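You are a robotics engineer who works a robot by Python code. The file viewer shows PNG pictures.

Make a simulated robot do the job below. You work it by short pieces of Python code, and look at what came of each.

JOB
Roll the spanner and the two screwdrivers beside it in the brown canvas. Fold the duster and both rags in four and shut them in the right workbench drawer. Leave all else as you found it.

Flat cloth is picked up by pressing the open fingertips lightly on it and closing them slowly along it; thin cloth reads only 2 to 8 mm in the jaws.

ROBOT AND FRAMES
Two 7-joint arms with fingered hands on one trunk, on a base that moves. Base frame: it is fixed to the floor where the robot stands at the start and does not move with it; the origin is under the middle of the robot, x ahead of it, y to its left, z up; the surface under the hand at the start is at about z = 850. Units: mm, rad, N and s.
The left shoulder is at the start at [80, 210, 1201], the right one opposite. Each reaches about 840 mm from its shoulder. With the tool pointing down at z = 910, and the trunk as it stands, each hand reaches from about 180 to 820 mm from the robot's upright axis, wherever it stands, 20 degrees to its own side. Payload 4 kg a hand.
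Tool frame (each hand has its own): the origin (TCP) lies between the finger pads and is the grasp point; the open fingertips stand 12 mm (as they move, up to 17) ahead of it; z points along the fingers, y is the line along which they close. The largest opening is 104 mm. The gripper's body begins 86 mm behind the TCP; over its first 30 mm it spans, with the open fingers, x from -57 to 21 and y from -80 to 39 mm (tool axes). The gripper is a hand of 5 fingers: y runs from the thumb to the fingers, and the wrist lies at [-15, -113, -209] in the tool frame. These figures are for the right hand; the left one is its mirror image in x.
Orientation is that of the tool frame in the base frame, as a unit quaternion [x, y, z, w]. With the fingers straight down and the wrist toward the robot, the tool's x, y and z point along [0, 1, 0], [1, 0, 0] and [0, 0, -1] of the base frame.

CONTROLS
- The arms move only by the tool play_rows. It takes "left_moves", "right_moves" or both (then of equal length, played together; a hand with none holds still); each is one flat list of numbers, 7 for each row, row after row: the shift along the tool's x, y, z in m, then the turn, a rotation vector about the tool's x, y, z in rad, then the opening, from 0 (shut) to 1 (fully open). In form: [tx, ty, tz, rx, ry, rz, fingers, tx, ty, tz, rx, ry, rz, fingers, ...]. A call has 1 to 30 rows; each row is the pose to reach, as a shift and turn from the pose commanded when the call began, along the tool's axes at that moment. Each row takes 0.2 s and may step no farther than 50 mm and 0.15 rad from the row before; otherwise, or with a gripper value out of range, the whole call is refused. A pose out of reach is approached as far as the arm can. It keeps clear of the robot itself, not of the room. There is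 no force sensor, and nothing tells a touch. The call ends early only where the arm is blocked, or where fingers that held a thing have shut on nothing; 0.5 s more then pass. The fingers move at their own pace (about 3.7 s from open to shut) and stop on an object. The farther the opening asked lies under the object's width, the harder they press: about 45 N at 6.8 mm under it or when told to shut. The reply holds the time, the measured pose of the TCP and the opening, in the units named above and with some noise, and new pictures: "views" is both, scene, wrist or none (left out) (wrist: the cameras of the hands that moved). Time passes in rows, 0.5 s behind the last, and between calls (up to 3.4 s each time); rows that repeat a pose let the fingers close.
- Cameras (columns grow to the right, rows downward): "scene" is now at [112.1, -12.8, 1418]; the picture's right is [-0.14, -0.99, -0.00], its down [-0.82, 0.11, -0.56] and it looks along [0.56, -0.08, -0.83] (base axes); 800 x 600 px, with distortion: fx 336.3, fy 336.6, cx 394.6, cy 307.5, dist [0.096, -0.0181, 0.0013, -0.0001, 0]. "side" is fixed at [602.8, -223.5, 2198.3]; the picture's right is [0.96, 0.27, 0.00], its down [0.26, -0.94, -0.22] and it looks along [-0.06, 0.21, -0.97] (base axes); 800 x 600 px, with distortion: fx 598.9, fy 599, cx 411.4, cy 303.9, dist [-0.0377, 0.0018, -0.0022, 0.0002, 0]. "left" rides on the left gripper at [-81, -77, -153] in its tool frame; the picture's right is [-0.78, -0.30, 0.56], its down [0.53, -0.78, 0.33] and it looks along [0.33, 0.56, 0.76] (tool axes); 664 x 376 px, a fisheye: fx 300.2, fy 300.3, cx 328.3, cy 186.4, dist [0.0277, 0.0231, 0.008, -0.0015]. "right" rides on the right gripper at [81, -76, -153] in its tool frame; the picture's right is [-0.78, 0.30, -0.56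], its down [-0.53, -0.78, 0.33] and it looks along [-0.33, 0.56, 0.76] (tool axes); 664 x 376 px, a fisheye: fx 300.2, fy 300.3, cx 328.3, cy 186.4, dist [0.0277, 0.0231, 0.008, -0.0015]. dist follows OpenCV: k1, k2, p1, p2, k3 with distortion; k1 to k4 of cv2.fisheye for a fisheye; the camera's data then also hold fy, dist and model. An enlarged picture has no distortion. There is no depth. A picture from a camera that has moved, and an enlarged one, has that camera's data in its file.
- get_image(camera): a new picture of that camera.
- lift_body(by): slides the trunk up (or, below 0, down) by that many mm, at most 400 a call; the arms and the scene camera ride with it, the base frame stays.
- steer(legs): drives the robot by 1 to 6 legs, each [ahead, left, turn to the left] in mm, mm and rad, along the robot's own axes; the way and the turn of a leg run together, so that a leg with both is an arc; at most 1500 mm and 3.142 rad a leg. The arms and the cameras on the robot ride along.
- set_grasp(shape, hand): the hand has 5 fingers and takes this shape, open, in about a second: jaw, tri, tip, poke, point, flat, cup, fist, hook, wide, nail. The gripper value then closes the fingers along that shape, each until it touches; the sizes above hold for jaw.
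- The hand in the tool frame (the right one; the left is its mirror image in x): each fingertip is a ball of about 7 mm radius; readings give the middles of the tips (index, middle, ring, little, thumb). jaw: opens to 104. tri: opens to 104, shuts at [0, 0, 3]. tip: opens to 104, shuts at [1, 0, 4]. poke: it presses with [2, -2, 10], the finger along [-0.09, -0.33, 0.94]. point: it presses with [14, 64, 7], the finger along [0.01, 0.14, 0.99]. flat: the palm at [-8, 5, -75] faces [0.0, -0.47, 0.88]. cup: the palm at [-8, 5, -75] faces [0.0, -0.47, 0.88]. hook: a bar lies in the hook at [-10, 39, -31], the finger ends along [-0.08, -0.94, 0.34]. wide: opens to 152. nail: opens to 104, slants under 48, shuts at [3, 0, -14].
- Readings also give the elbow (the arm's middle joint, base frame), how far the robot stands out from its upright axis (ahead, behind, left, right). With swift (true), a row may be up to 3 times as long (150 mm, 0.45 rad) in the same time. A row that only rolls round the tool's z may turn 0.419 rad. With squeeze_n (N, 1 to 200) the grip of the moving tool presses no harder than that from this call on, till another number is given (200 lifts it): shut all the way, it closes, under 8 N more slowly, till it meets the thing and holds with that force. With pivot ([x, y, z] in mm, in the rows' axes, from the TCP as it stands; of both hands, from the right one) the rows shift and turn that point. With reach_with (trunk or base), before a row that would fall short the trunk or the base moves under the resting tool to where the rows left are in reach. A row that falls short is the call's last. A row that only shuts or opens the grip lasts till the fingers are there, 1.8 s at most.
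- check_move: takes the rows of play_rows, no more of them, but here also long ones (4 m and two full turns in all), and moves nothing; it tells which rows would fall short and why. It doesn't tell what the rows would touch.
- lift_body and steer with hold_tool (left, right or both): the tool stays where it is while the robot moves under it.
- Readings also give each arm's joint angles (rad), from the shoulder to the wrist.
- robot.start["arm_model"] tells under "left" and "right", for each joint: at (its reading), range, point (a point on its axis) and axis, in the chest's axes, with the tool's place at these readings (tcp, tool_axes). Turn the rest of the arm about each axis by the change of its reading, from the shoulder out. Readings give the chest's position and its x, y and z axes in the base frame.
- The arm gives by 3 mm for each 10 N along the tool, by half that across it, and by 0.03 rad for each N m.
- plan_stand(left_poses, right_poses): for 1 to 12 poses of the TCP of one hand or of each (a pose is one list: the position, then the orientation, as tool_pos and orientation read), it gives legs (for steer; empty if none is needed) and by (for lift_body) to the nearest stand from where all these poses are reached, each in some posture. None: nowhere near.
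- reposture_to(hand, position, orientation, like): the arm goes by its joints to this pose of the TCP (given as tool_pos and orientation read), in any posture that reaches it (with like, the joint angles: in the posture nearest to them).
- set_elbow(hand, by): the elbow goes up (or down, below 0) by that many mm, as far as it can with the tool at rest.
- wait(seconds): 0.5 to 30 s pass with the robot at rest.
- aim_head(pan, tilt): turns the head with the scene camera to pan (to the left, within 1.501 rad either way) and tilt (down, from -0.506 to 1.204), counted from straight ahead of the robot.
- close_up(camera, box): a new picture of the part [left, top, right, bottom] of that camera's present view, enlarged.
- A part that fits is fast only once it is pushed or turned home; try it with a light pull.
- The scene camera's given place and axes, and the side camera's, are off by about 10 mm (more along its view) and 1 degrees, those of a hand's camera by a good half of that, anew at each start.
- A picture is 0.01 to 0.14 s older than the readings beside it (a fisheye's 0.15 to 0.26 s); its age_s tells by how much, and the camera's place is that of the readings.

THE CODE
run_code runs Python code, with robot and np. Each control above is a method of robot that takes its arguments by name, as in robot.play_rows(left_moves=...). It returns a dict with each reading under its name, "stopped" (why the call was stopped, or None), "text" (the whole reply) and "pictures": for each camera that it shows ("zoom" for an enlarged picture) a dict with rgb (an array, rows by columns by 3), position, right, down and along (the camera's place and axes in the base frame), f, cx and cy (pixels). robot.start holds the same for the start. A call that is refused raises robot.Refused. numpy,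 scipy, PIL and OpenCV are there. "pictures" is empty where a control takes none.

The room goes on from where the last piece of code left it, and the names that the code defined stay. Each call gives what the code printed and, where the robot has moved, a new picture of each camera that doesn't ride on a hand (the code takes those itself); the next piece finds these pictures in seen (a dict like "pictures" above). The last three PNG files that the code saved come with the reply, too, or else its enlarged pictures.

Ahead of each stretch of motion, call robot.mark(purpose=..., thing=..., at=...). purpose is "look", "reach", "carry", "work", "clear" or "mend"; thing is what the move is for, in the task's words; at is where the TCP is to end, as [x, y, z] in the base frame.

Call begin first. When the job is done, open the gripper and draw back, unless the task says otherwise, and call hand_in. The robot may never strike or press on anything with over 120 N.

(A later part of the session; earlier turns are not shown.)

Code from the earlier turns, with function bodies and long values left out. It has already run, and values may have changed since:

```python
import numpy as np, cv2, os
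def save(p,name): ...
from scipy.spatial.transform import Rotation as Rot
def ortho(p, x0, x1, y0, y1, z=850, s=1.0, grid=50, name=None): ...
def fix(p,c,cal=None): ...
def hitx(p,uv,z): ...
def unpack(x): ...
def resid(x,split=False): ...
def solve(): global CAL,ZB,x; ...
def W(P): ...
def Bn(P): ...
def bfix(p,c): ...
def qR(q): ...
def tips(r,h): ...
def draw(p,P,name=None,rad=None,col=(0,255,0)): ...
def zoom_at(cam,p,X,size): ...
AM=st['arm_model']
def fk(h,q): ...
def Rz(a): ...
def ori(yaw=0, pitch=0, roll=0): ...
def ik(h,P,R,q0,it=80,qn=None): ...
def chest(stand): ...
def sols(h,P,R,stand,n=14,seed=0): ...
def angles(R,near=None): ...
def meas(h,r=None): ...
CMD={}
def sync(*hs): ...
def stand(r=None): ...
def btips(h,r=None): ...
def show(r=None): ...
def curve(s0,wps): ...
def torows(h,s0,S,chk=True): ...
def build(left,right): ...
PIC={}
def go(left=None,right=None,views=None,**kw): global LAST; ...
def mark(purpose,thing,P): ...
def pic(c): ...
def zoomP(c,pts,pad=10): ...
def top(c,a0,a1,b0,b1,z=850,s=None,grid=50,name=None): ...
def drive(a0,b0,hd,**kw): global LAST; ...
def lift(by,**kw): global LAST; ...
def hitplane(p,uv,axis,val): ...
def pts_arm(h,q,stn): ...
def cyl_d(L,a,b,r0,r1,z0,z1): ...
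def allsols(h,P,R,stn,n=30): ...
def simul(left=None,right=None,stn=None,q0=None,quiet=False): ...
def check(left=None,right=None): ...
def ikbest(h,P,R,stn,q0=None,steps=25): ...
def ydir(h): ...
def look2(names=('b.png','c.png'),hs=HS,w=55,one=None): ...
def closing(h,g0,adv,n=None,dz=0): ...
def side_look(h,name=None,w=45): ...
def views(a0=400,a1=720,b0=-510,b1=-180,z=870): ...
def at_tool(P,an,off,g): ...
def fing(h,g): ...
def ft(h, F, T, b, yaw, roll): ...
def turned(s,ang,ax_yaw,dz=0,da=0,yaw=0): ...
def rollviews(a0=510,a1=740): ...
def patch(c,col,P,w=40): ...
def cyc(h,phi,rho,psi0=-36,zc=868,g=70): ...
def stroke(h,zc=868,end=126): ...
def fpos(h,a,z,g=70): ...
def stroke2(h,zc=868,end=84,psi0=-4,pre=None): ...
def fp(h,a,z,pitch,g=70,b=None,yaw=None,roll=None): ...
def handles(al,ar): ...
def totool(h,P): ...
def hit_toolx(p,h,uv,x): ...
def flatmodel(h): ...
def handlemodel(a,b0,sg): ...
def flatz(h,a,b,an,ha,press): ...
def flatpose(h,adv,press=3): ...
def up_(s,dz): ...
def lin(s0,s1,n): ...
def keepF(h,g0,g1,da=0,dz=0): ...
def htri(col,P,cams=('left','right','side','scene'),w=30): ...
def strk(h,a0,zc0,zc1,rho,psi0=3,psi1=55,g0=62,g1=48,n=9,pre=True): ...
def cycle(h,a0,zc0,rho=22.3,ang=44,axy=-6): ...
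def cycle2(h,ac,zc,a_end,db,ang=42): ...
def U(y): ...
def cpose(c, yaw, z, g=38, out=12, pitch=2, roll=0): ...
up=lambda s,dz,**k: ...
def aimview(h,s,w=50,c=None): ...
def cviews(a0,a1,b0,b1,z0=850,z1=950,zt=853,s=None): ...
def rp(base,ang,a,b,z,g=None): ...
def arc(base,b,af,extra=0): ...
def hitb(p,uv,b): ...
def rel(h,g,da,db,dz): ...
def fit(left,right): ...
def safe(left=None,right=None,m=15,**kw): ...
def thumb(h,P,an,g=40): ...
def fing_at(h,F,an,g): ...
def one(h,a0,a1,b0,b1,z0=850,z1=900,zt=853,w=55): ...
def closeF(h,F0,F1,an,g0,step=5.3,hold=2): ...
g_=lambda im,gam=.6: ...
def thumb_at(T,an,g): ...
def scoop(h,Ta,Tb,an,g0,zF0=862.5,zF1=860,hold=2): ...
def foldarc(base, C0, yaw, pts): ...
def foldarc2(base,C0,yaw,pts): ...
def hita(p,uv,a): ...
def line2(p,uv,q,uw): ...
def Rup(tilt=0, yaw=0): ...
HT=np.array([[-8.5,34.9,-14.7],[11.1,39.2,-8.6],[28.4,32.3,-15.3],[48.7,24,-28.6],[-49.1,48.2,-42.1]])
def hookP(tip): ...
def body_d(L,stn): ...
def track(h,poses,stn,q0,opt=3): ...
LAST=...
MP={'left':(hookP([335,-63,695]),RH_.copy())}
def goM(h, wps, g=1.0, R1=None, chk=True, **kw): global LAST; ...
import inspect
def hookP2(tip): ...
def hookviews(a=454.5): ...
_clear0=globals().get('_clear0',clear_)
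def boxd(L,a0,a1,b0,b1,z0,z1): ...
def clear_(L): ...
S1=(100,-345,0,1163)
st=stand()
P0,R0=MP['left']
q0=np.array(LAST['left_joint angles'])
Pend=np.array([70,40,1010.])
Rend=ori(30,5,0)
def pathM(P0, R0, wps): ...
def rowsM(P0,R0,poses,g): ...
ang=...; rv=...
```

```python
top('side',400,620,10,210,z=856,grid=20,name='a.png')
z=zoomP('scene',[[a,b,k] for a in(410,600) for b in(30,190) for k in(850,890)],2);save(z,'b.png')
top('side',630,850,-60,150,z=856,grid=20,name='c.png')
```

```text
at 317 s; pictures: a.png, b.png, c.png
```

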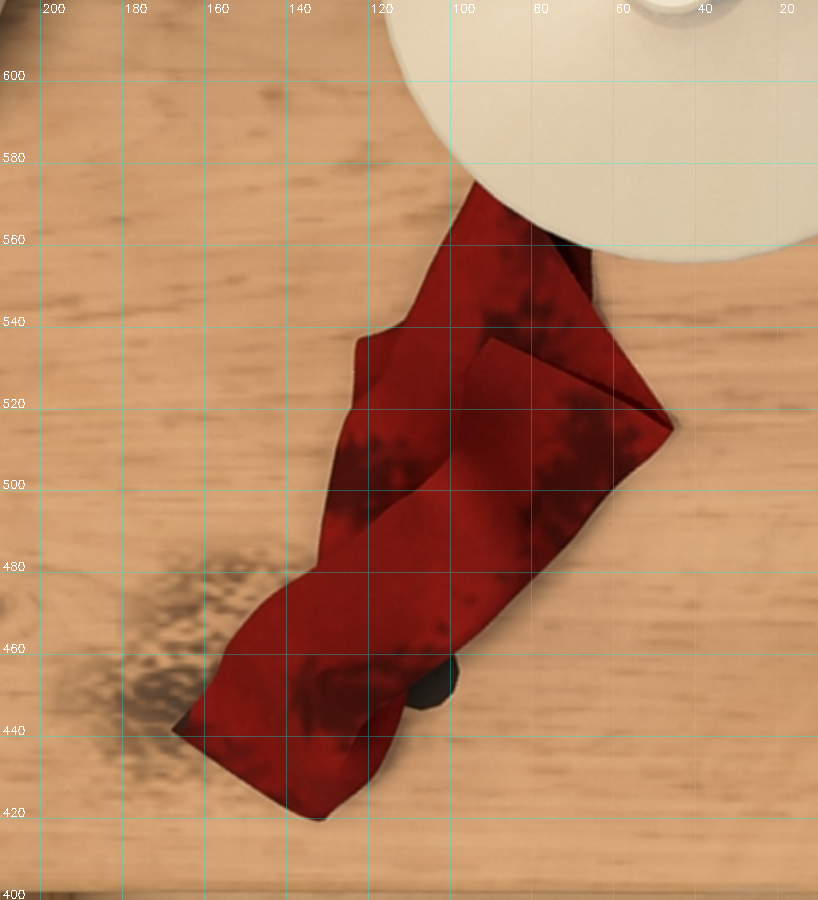

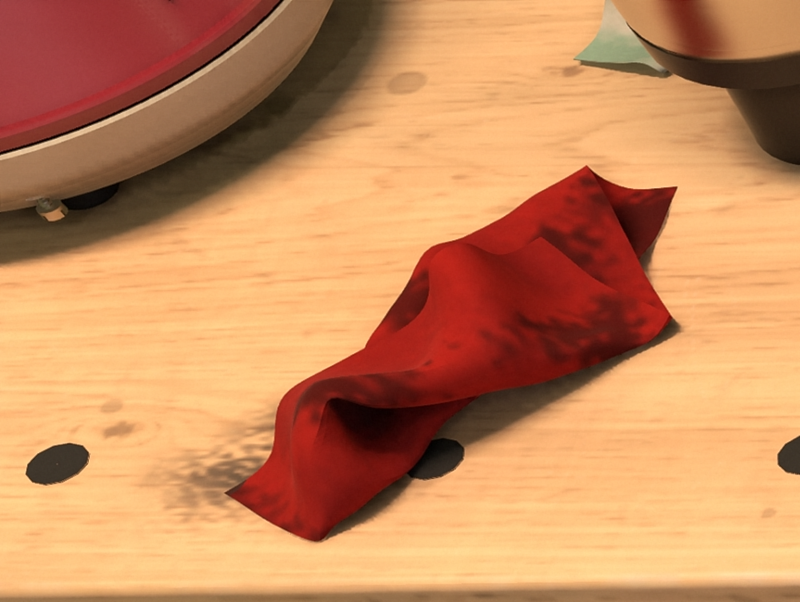

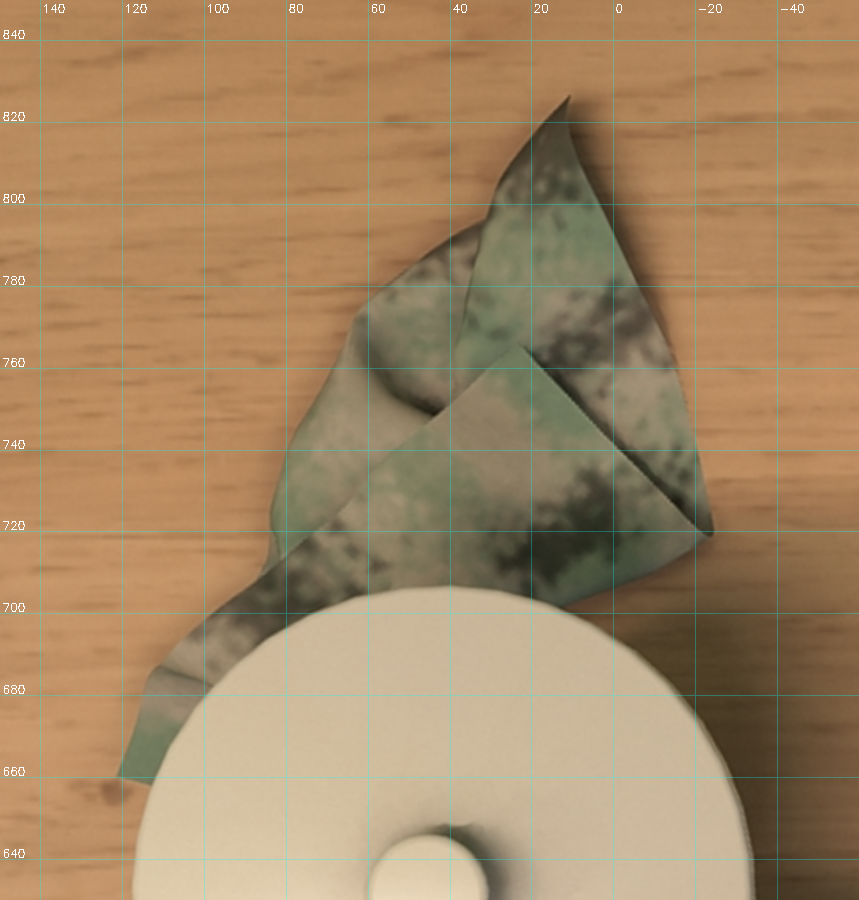

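```python
for Pe,an in (([-50,80,950],(20,15,0)),([-50,80,950],(0,25,0)),([-50,80,920],(-10,30,0)),([-30,90,900],(30,25,0))):
    Re=ori(*an);rv=Rot.from_matrix(R0.T@Re).as_rotvec();ang=np.linalg.norm(rv)
    print(Pe,an,rv.round(2),[(x[0],x[1].tolist(),x[2].tolist()) for x in sols('left',Pe,Re,st,n=12)[:1]])
    r=rv if rv[2]>0 else -rv/ang*(2*np.pi-ang)
    Rm=R0@Rot.from_rotvec(r*.45).as_matrix()
    poses=pathM(P0,R0,[(2,P0+[6,0,-28],R0),(3,[165,-20,727],R0),(10,[70,70,790],Rm),(13,Pe,Re)])
    mm,bd,Q=track('left',poses,st,q0)
    print('  ',round(mm,2),round(bd),len(Q),np.round(Q[-1],2),pts_arm('left',Q[-1],st)[5].round())
    print('  ',robot.check_move(left_moves=rowsM(P0,R0,poses,1.0))['text'][:300])
```

```text
[-50, 80, 950] (20, 15, 0) [-0.13  1.51  2.27] [(0.36, [-0.42, -0.53, 2.08, 2.21, 1.31, -1.64, -0.56], [-293.0, -143.0, 898.0])]
   0.14 54 28 [-0.3  -0.69  1.89  2.21  1.4  -1.48 -0.52] [-338. -149.  926.   55.]
   every row is in reach
left fingertips at the last pose, as now bent (base frame): [[-7.0, 85.0, 972.0], [-7.0, 104.0, 969.0], [-17.0, 119.0, 973.0], [-33.0, 136.0, 986.0], [8.0, 45.0, 1003.0]]
[-50, 80, 950] (0, 25, 0) [0.22 1.36 2.61] [(0.18, [-0.26, -0.98, 1.69, 1.96, 1.95, -1.28, -1.03], [-400.0, -140.0, 992.0])]
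   0.13 54 28 [-0.34 -0.72  1.92  1.96  1.77 -1.53 -0.96] [-345. -138.  933.   55.]
   every row is in reach
left fingertips at the last pose, as now bent (base frame): [[-14.0, 75.0, 977.0], [-6.0, 93.0, 975.0], [-12.0, 111.0, 978.0], [-23.0, 132.0, 987.0], [-18.0, 33.0, 1009.0]]
[-50, 80, 920] (-10, 30, 0) [0.43 1.24 2.74] [(0.2, [-0.32, -0.95, 1.62, 1.77, 2.08, -1.37, -1.31], [-393.0, -126.0, 987.0])]
   0.12 54 28 [-0.37 -0.73  1.84  1.77  1.89 -1.58 -1.22] [-346. -132.  935.   55.]
   every row is in reach
left fingertips at the last pose, as now bent (base frame): [[-18.0, 72.0, 949.0], [-8.0, 88.0, 947.0], [-10.0, 107.0, 949.0], [-18.0, 130.0, 958.0], [-33.0, 33.0, 981.0]]
[-30, 90, 900] (30, 25, 0) [-0.36  1.28  2.28] [(0.12, [0.93, 1.74, 2.31, 2.21, -0.79, -1.89, -2.77], [31.0, 39.0, 1227.0])]
   0.14 54 28 [-0.21  0.17  2.11  2.21  0.93 -1.73 -1.03] [-102. -216.  869.   55.]
   every row is in reach
left fingertips at the last pose, as now bent (base frame): [[10.0, 95.0, 927.0], [8.0, 114.0, 925.0], [-6.0, 127.0, 928.0], [-26.0, 140.0, 937.0], [27.0, 57.0, 959.0]]
at 317 s; pictures: scene, side
```

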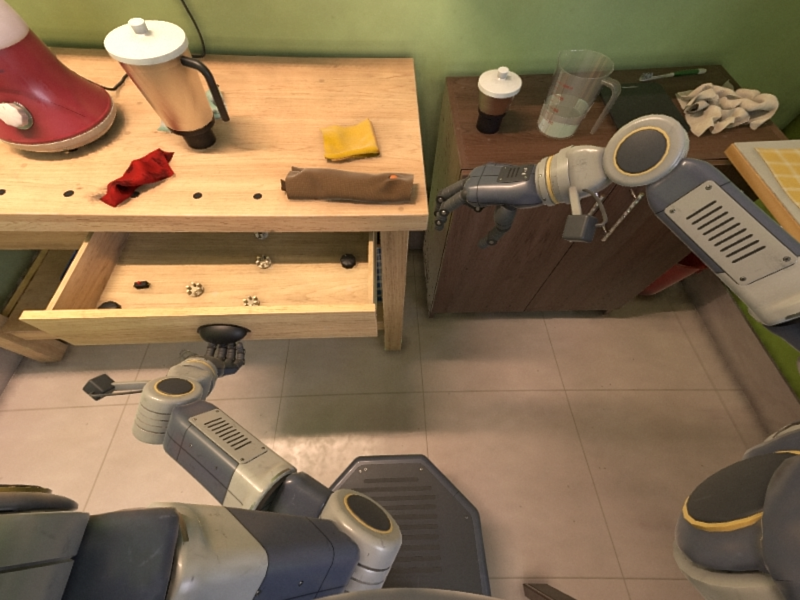

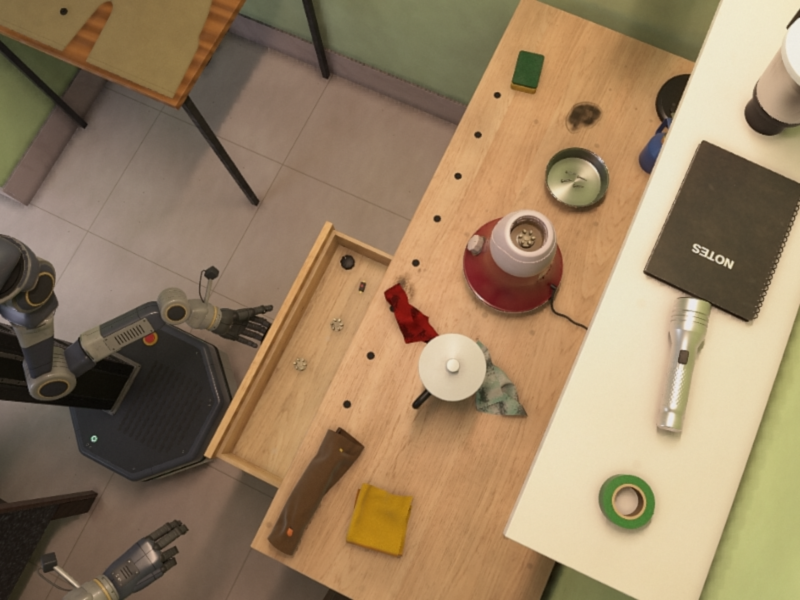

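```python
Pe=np.array([-50,80,950.]);Re=ori(20,15,0);rv=Rot.from_matrix(R0.T@Re).as_rotvec();Rm=R0@Rot.from_rotvec(rv*.45).as_matrix()
poses=pathM(P0,R0,[(1,P0+[8,0,-9],R0),(2,P0+[7,2,-30],R0),(3,[163,-20,725],R0),(10,[70,70,790],Rm),(13,Pe,Re)])
for i,(P,R) in enumerate(poses[:10]): print(i,(P+HT@R.T)[[0,1,2,4]].round().tolist())
rows=rowsM(P0,R0,poses,1.0)
t=robot.check_move(left_moves=rows)['text'];assert t.startswith('every row')
mark('clear','right workbench drawer',Pe)
LAST=robot.play_rows(left_moves=rows);print(LAST['stopped'],LAST['left_joint angles'],Bn(LAST['left_elbow']))
sync('left');CMD['left'][6]=104;show()
```

```text
0 [[178.0, -43.0, 720.0], [183.0, -61.0, 710.0], [178.0, -80.0, 714.0], [148.0, -2.0, 722.0]]
1 [[177.0, -43.0, 707.0], [183.0, -60.0, 698.0], [177.0, -79.0, 701.0], [148.0, -1.0, 709.0]]
2 [[177.0, -41.0, 699.0], [182.0, -59.0, 689.0], [177.0, -78.0, 693.0], [147.0, 0.0, 701.0]]
3 [[170.0, -33.0, 697.0], [175.0, -51.0, 688.0], [170.0, -70.0, 691.0], [140.0, 8.0, 699.0]]
4 [[156.0, -18.0, 696.0], [161.0, -36.0, 687.0], [156.0, -55.0, 690.0], [126.0, 23.0, 698.0]]
5 [[142.0, -4.0, 696.0], [148.0, -22.0, 686.0], [142.0, -41.0, 690.0], [113.0, 37.0, 698.0]]
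6 [[133.0, 11.0, 699.0], [137.0, -6.0, 688.0], [130.0, -24.0, 690.0], [107.0, 54.0, 706.0]]
7 [[124.0, 26.0, 705.0], [126.0, 10.0, 692.0], [118.0, -8.0, 692.0], [102.0, 71.0, 716.0]]
8 [[116.0, 42.0, 712.0], [116.0, 27.0, 698.0], [107.0, 9.0, 697.0], [98.0, 87.0, 727.0]]
9 [[109.0, 56.0, 721.0], [107.0, 42.0, 706.0], [96.0, 26.0, 704.0], [95.0, 101.0, 741.0]]
None [-0.45, -0.529, 2.093, 2.197, 1.299, -1.634, -0.553] [-297.53 -142.68  899.  ]
t 323.5 stopped None stand [-241.3 -399.8   -0.5 1163.1]
  left cmd [-50.3  80.6 950.7  20.1  15.2   0.1 104. ] meas [-50.3  80.6 950.7  20.1  15.2   0.1  40. ] elb [-298. -143.  899.] q [-0.45 -0.53  2.09  2.2   1.3  -1.63 -0.55]
  right cmd [ 258.  -527.9  949.9   65.5   15.1    0.1   62. ] meas [ 257.7 -527.9  949.9   65.5   15.1    0.1   61. ] elb [ -33. -856. 1051.] q [ 1.    1.2  -1.37  1.66  1.74 -1.03 -0.66]
at 323 s; pictures: scene, side
```

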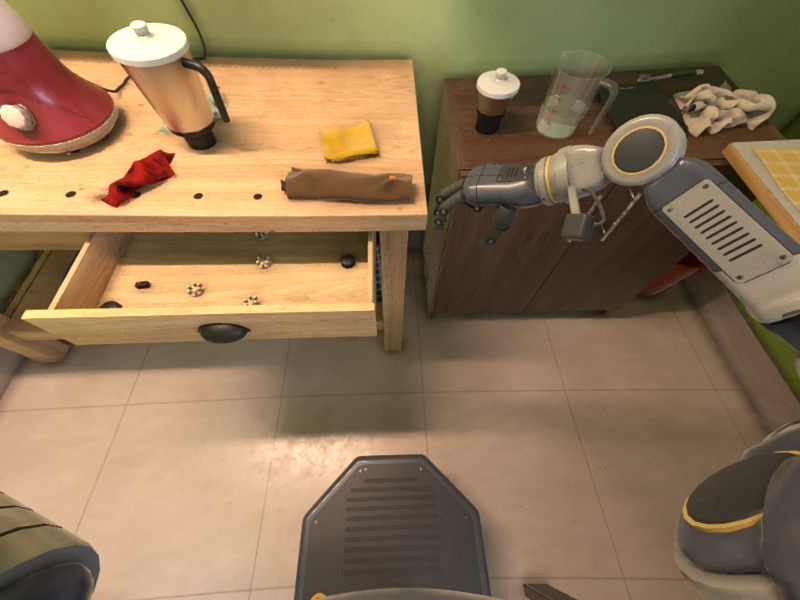

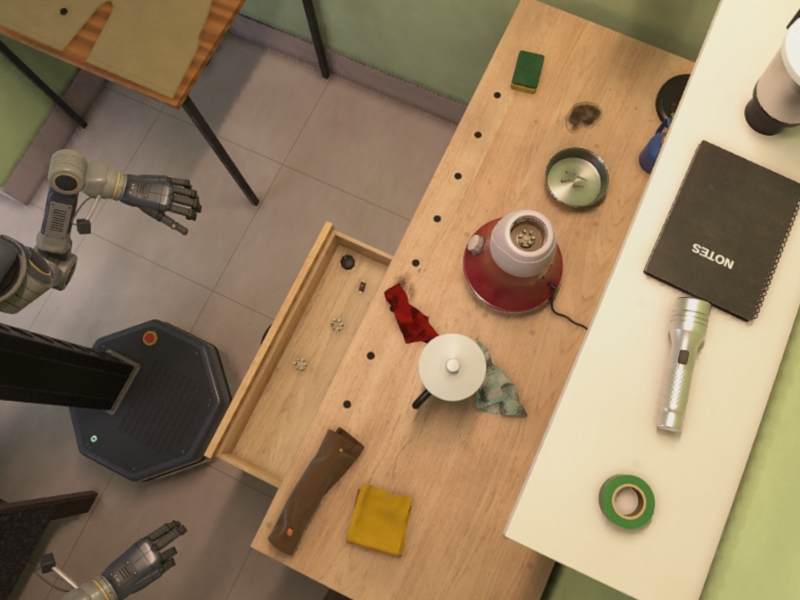

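```python
mark('reach','duster',[569,-473,950])
drive(70,-345,0)
one('right',520,740,-500,-220)
```

```text
t 325.8 stopped None stand [  71.1 -346.5   -0.2 1163.1]
  left cmd [260.7 134.7 950.9  20.3  15.1   0.  104. ] meas [260.7 134.7 950.9  20.3  15.1   0.   40. ] elb [ 16. -89. 899.] q [-0.45 -0.53  2.09  2.2   1.3  -1.64 -0.55]
  right cmd [ 569.9 -474.1  951.    65.6   15.2   -0.    62. ] meas [ 569.9 -474.1  951.    65.6   15.2   -0.    61. ] elb [ 281. -803. 1051.] q [ 1.01  1.2  -1.37  1.66  1.73 -1.03 -0.66]
, 1051.0]
trunk travel left (down, up): [-538.0, 302.0]
robot x, y, heading: [16.9, -353.9, -0.158]
stands out: [560.0, 270.0, 550.0, 530.0]
chest position: [16.7, -353.3, 1163.1]
chest axes: [[0.9873, -0.159, 0.0002], [0.159, 0.9873, 0.0004], [-0.0002, -0.0004, 1.0]]
head pan, tilt: [-0.002, 1.051]
at 326 s; pictures: scene, side, a.png, b.png, c.png
```

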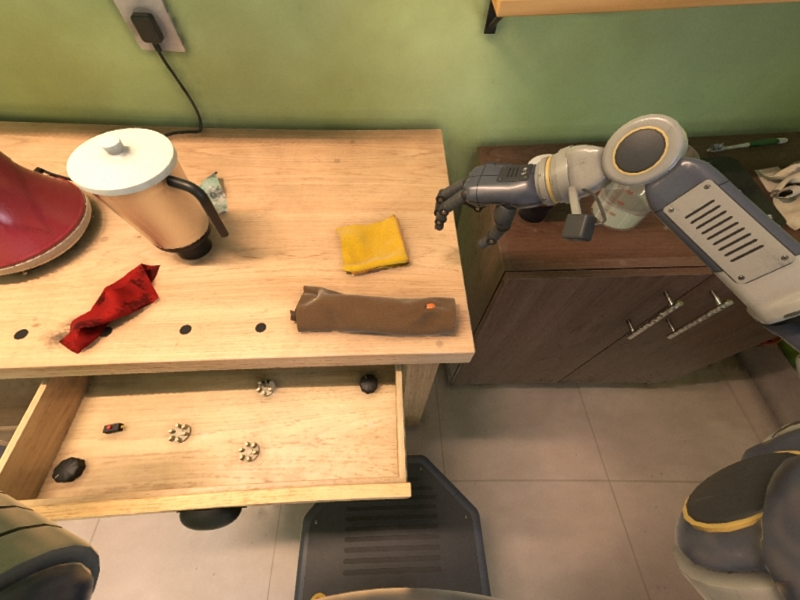

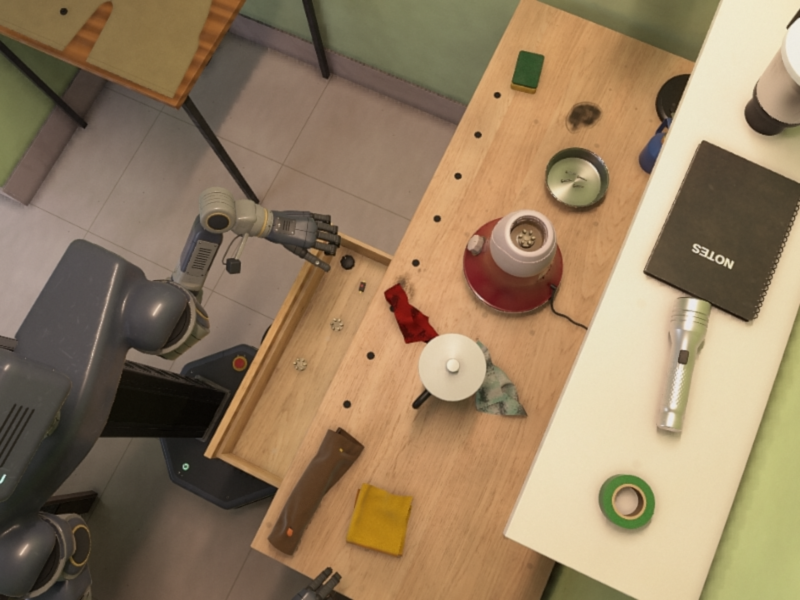

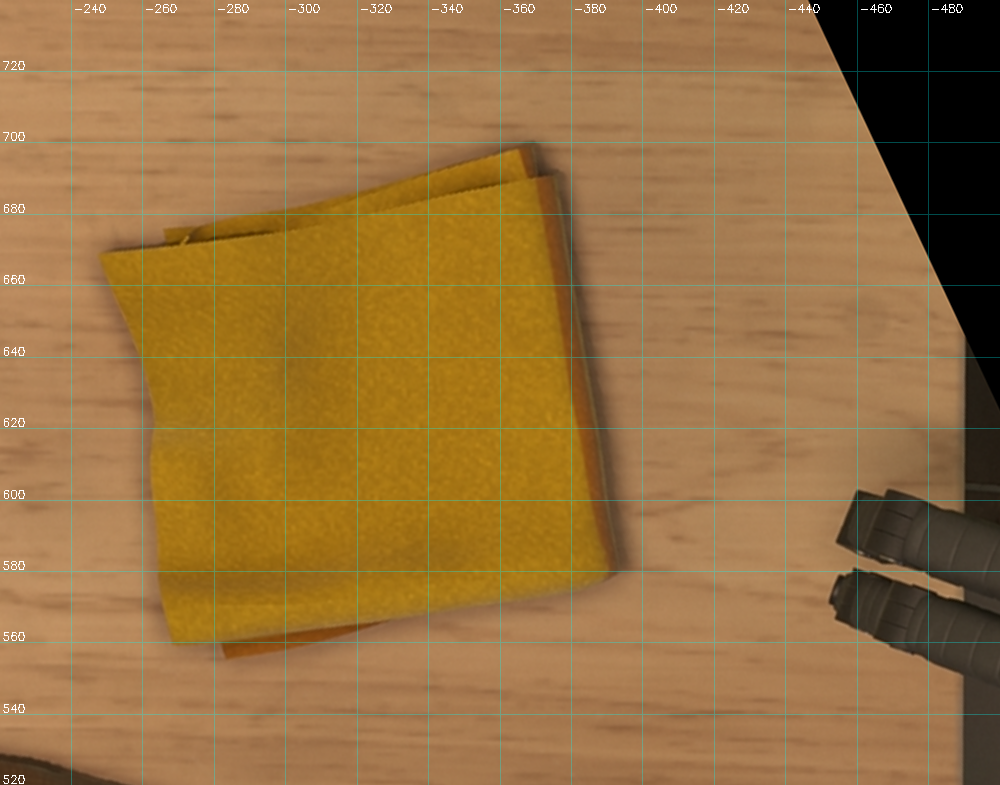

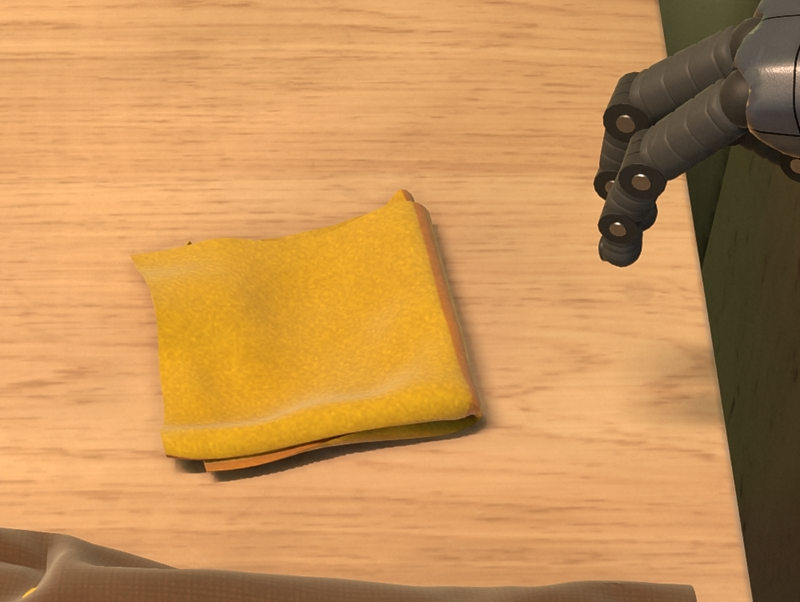

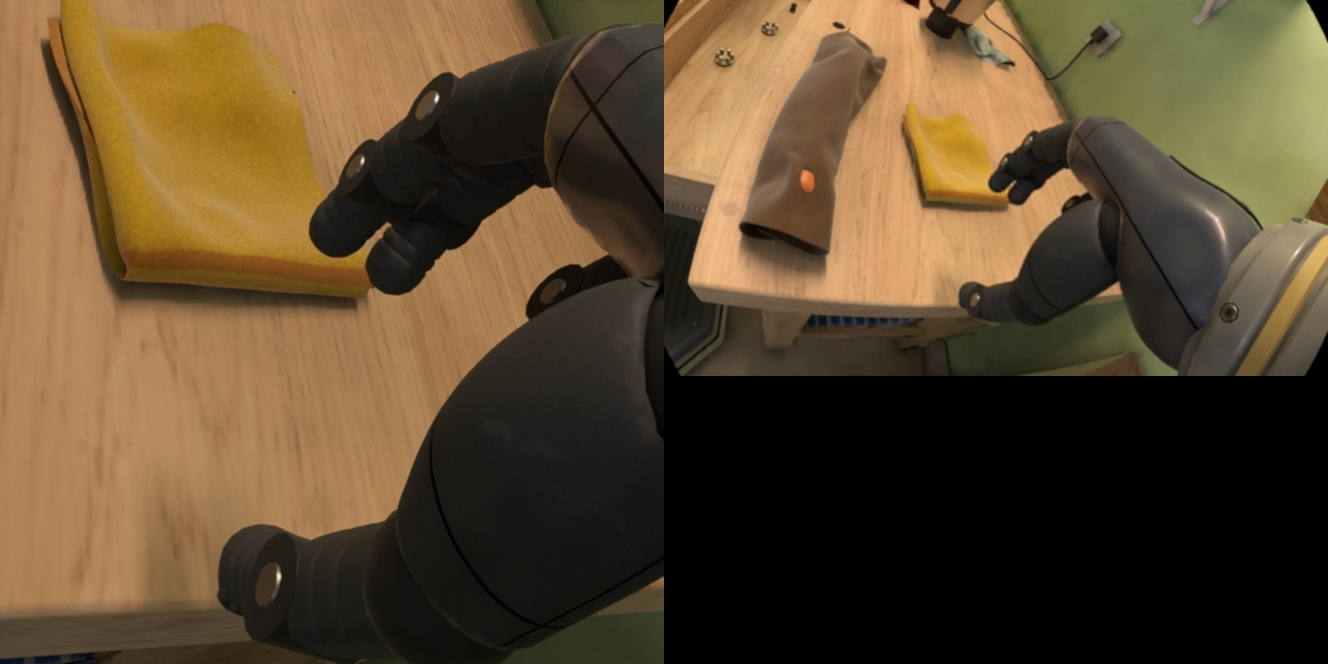

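```python
sp0=np.array([635.5,-384.]);ang0=8.7
def rot2(v,deg): return (Rz(deg)@np.r_[v,0])[:2]
T0=sp0+rot2([-8,32],ang0)     # thumb on the pack
sp1=np.array([632,-509.]);T1=sp1+rot2([-8,32],0)
g=58
w=[(5,thumb_at([T0[0]-3,T0[1]-10,890],(80,3,0),g)),(3,thumb_at([T0[0],T0[1],865],(80,1,0),g)),(2,thumb_at([T0[0],T0[1],858.3],(80,1,0),g))]
mark('reach','duster',w[-1][1])
safe(right=w)
print(btips('right').round(1))
one('right',520,740,-500,-220)
```

```text
left err 0 margin 0.37 {} q [-0.45 -0.53  2.09  2.2   1.3  -1.64 -0.55] elb [ 13. -88. 899.]
right err 0.0 margin 0.86 {'bench': 51, 'roll': 83, 'dside': 76} q [ 0.28  1.27 -1.44  1.05  1.7  -1.02 -0.78] elb [ 417. -654. 1073.]
arm-arm 309
10 rows in reach
["right joints allow a turn about the tool's z of: [2.967, -0.873]"]
t 328.2 stopped None stand [  72.6 -345.2   -0.2 1163.2]
  left cmd [260.7 134.7 950.9  20.3  15.1   0.  104. ] meas [262.4 136.1 949.9  20.2  14.9   0.1  40. ] elb [ 16. -89. 899.] q [-0.45 -0.53  2.09  2.2   1.3  -1.63 -0.55]
  right cmd [ 629.1 -317.7  861.5   80.     1.     0.    58. ] meas [ 631.4 -316.1  863.8   80.     1.1   -0.1   57.5] elb [ 419. -655. 1071.] q [ 0.28  1.27 -1.42  1.06  1.68 -1.03 -0.77]
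[[ 628.3 -279.7  860.5]
 [ 646.7 -282.2  861.5]
 [ 654.5 -328.5  919.3]
 [ 665.5 -331.4  926.2]
 [ 624.6 -353.4  859.9]]
at 328 s; pictures: scene, side, a.png, b.png, c.png
```

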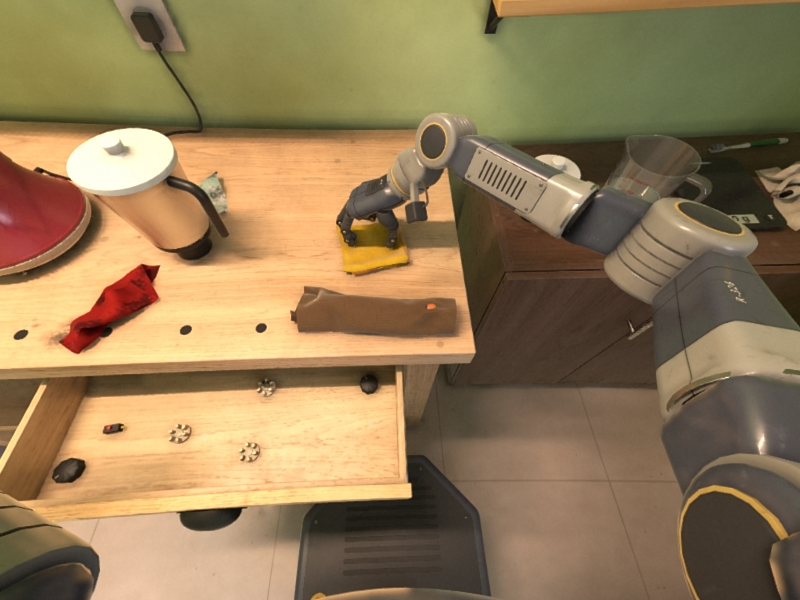

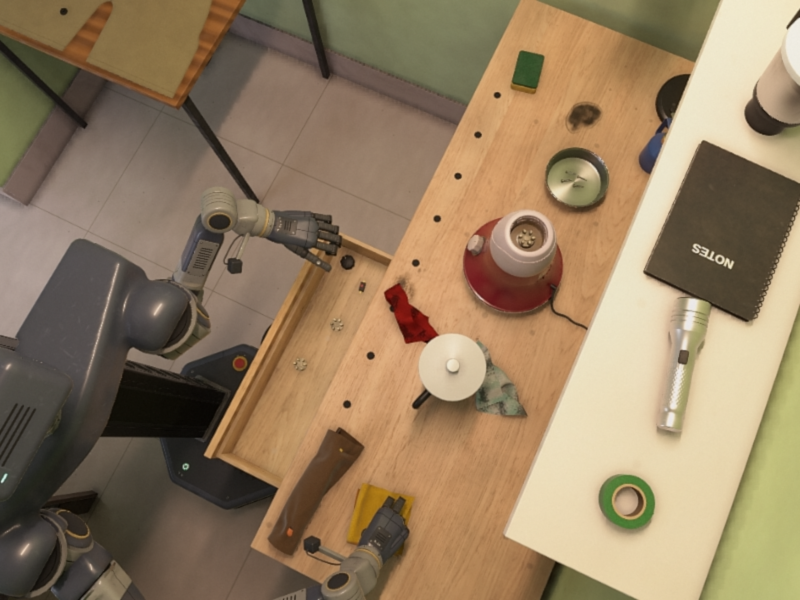

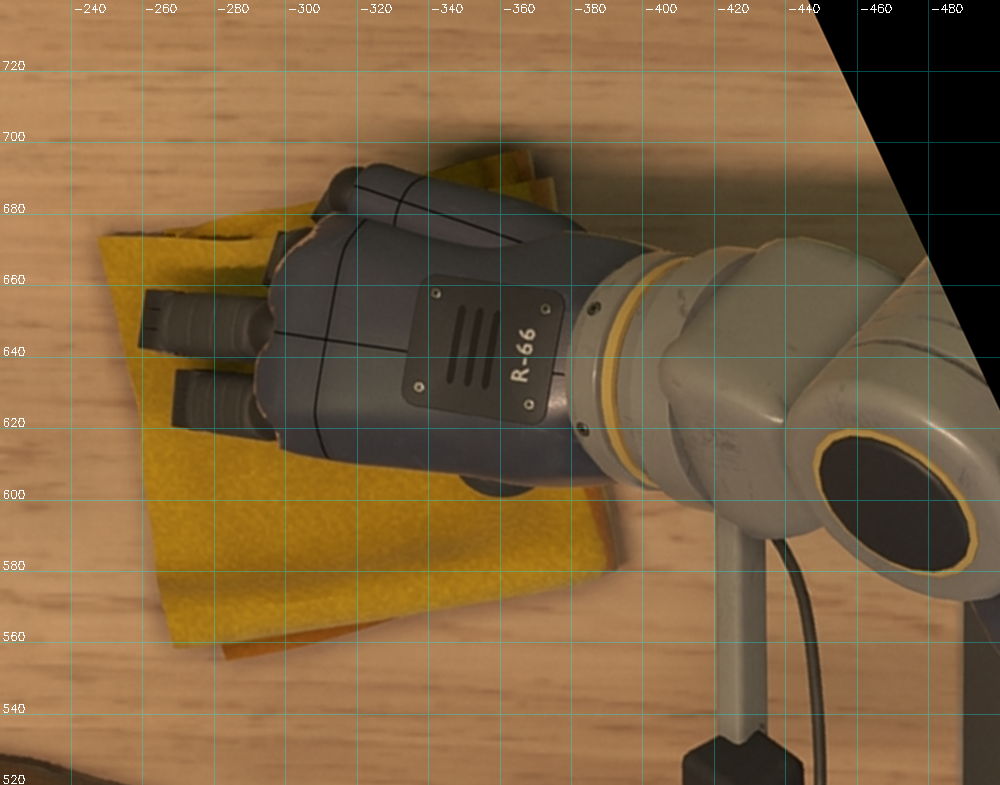

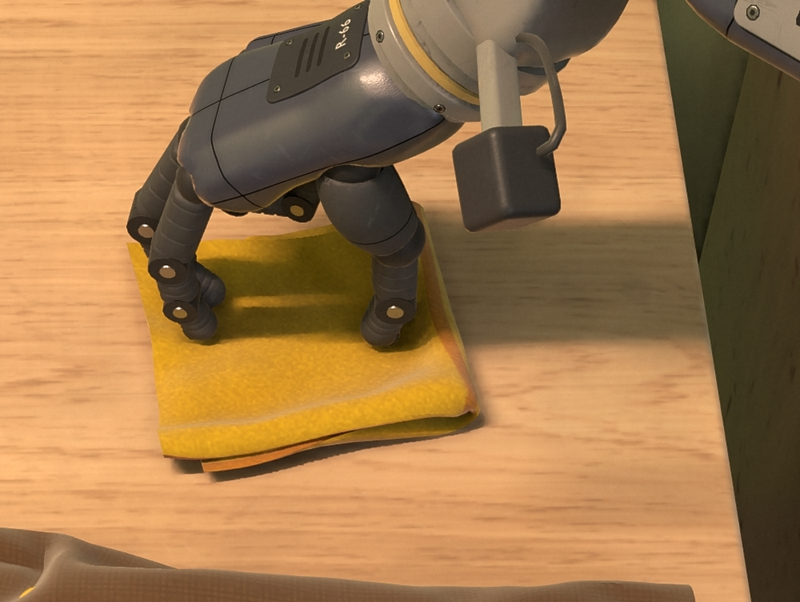

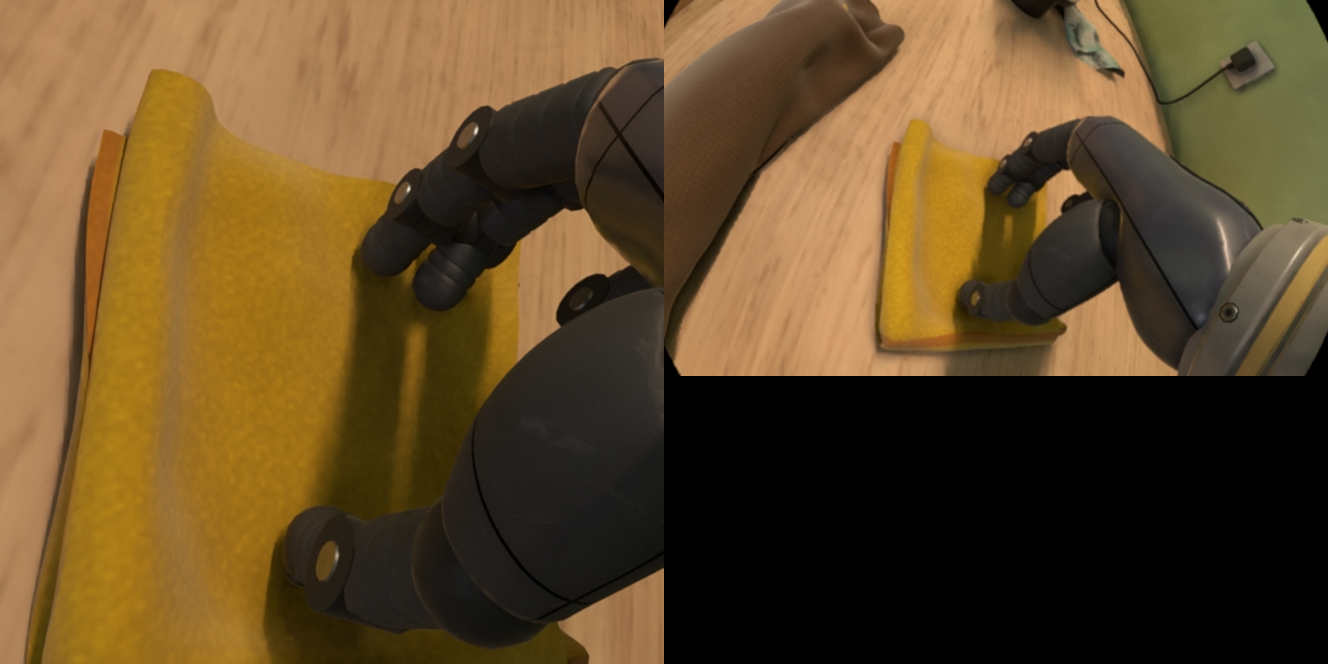

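```python
mark('work','duster',thumb_at([T1[0],T1[1],858.3],(71.3,1,0),g))
Tm=T0+(T1-T0)*.4
safe(right=[(4,thumb_at([Tm[0],Tm[1],858.3],(76.5,1,0),g))])
print(btips('right').round(1))
one('right',520,740,-540,-260)
```

```text
left err 0 margin 0.37 {} q [-0.45 -0.53  2.09  2.2   1.3  -1.63 -0.55] elb [ 15. -87. 899.]
right err 0.0 margin 0.91 {'bench': 51, 'roll': 83, 'dside': 76} q [ 0.43  1.25 -1.44  1.14  1.67 -1.04 -0.77] elb [ 399. -690. 1067.]
arm-arm 309
4 rows in reach
["right joints allow a turn about the tool's z of: [3.316, -1.047]"]
t 329.5 stopped None stand [  72.4 -344.7   -0.1 1162.5]
  left cmd [260.7 134.7 950.9  20.3  15.1   0.  104. ] meas [262.5 136.4 949.8  20.2  15.   -0.   40. ] elb [ 16. -88. 899.] q [-0.45 -0.53  2.09  2.2   1.3  -1.63 -0.55]
  right cmd [ 631.8 -367.5  861.5   76.5    1.     0.    58. ] meas [ 634.3 -364.8  864.3   76.5    1.1   -0.1   58.1] elb [ 403. -691. 1070.] q [ 0.42  1.26 -1.44  1.14  1.68 -1.04 -0.76]
[[ 634.  -326.9  861.3]
 [ 651.2 -332.   861.1]
 [ 656.5 -378.6  919.8]
 [ 667.3 -382.1  926.7]
 [ 626.3 -398.9  860.5]]
at 330 s; pictures: scene, side, a.png, b.png, c.png
```

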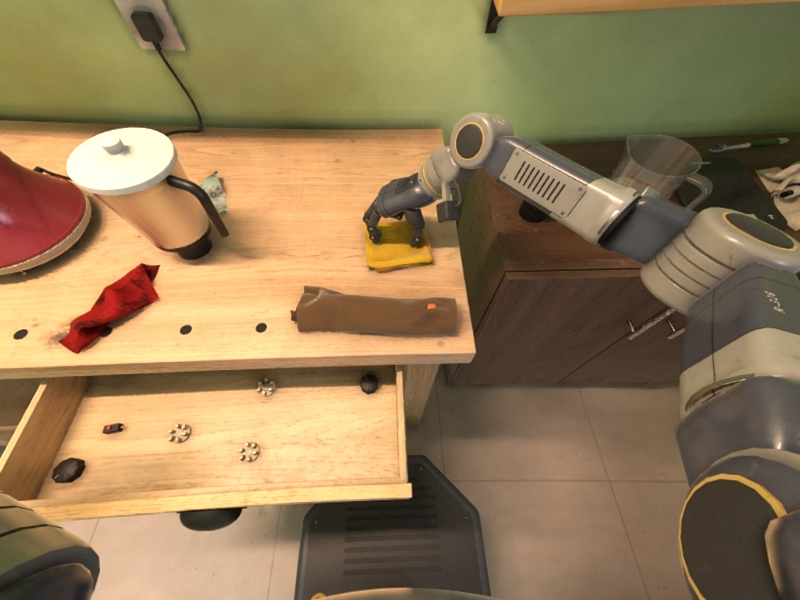

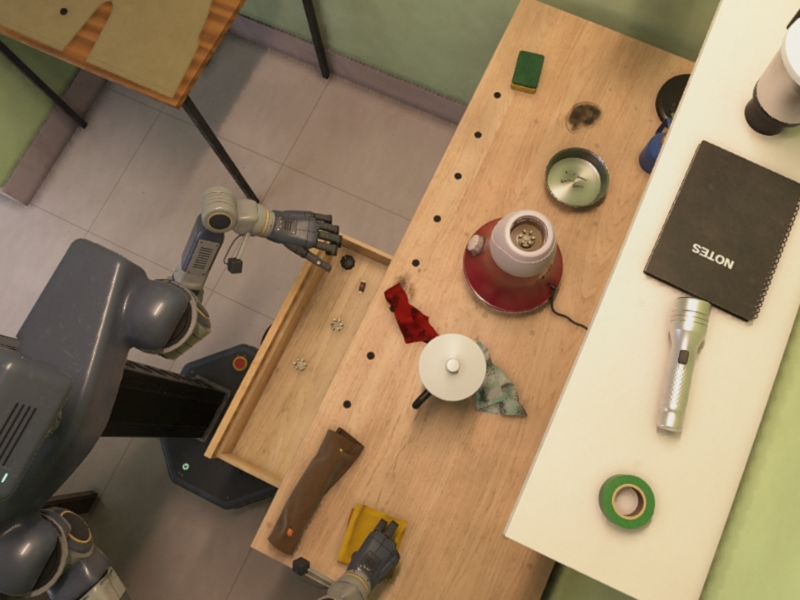

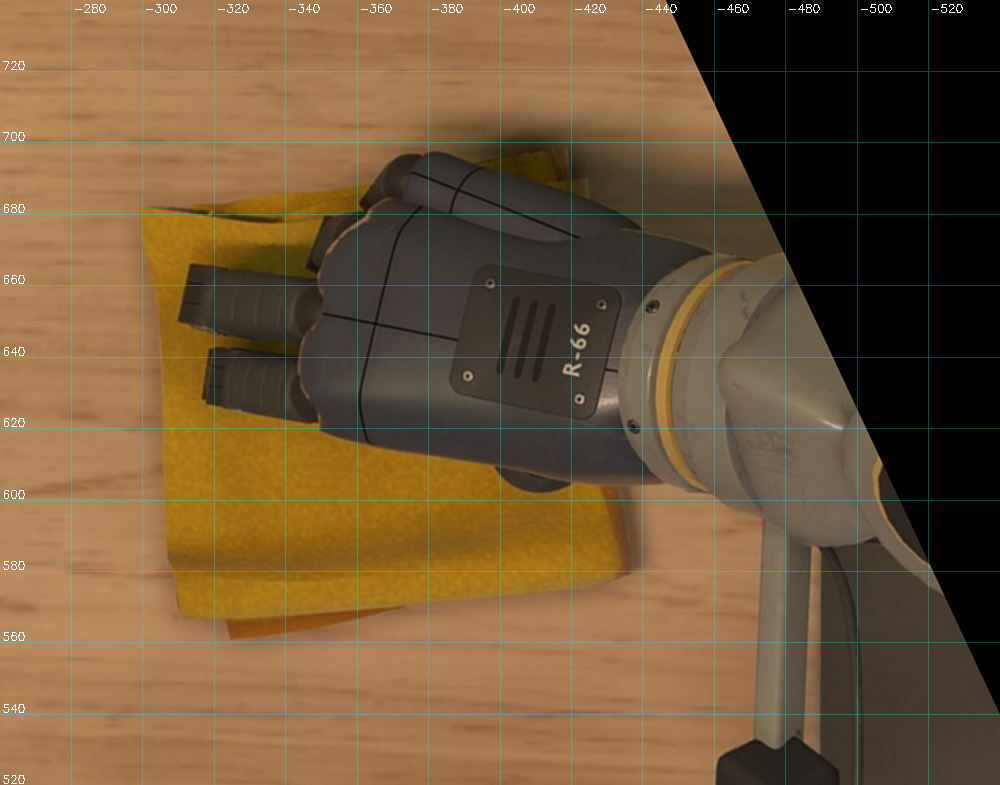

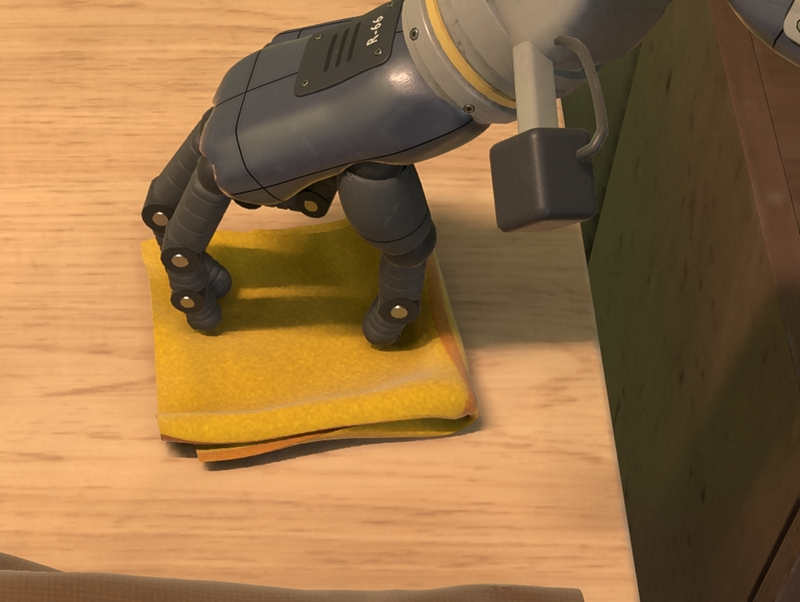

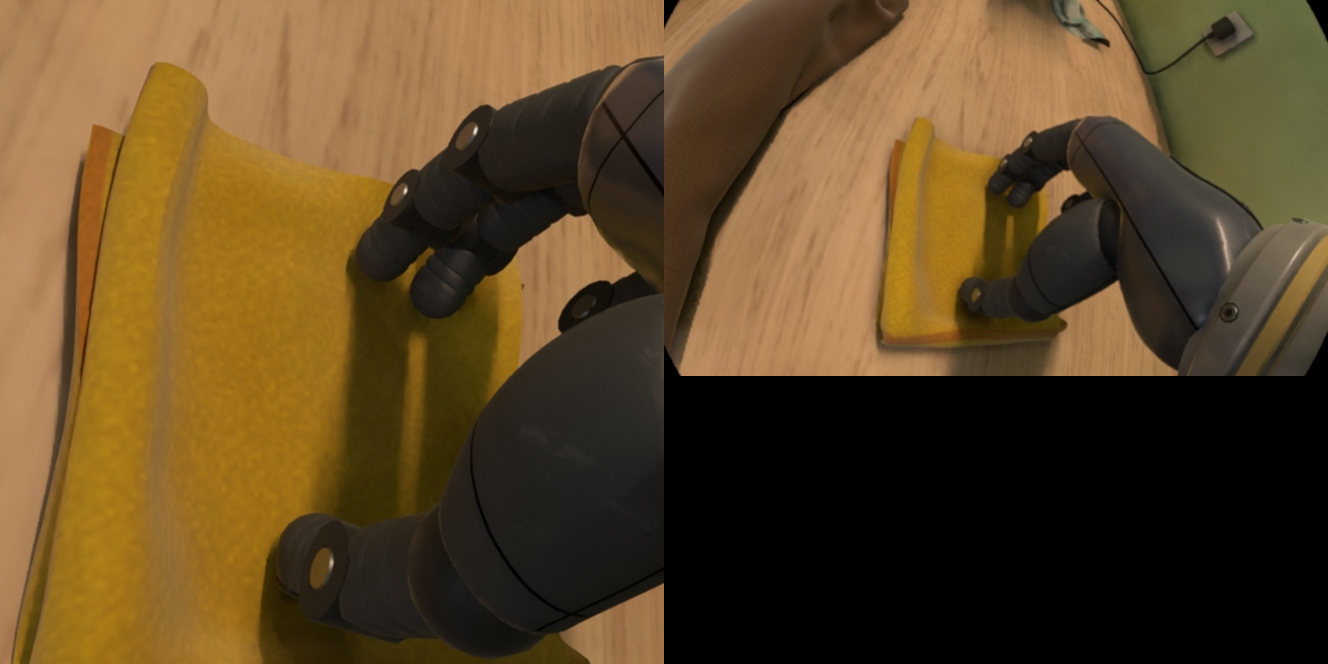

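```python
safe(right=[(5,thumb_at([T1[0],-481,858.5],(71.3,1,0),g))])
print(btips('right').round(1))
z=zoomP('scene',[[a,b,k] for a in(540,720) for b in(-540,-340) for k in(850,890)],2);save(z,'b.png');PIC['sz']=z
ortho(z,540,720,-540,-340,z=856,s=5,grid=20,name='a.png');save(pic('right'),'c.png')
```

```text
left err 0 margin 0.37 {} q [-0.45 -0.53  2.09  2.2   1.3  -1.63 -0.55] elb [ 14. -86. 899.]
right err 0.0 margin 0.91 {'bench': 51, 'roll': 87, 'dside': 77} q [ 0.63  1.24 -1.45  1.2   1.69 -1.07 -0.81] elb [ 367. -736. 1064.]
arm-arm 309
5 rows in reach
["right joints allow a turn about the tool's z of: [3.665, -1.222]"]
t 331.2 stopped None stand [  72.4 -345.1   -0.1 1163.8]
  left cmd [260.7 134.7 950.9  20.3  15.1   0.  104. ] meas [262.4 136.3 949.9  20.2  15.   -0.   40. ] elb [ 17. -89. 900.] q [-0.45 -0.53  2.09  2.2   1.3  -1.63 -0.56]
  right cmd [ 635.7 -446.5  861.7   71.3    1.     0.    58. ] meas [ 637.3 -443.5  864.    71.2    0.9   -0.    58.3] elb [ 370. -737. 1065.] q [ 0.61  1.24 -1.44  1.21  1.67 -1.07 -0.8 ]
[[ 640.5 -405.7  860.9]
 [ 657.1 -412.4  860.7]
 [ 658.3 -459.2  919.5]
 [ 668.7 -463.7  926.4]
 [ 625.6 -478.1  860. ]]
at 331 s; pictures: scene, side, b.png, a.png, c.png
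```

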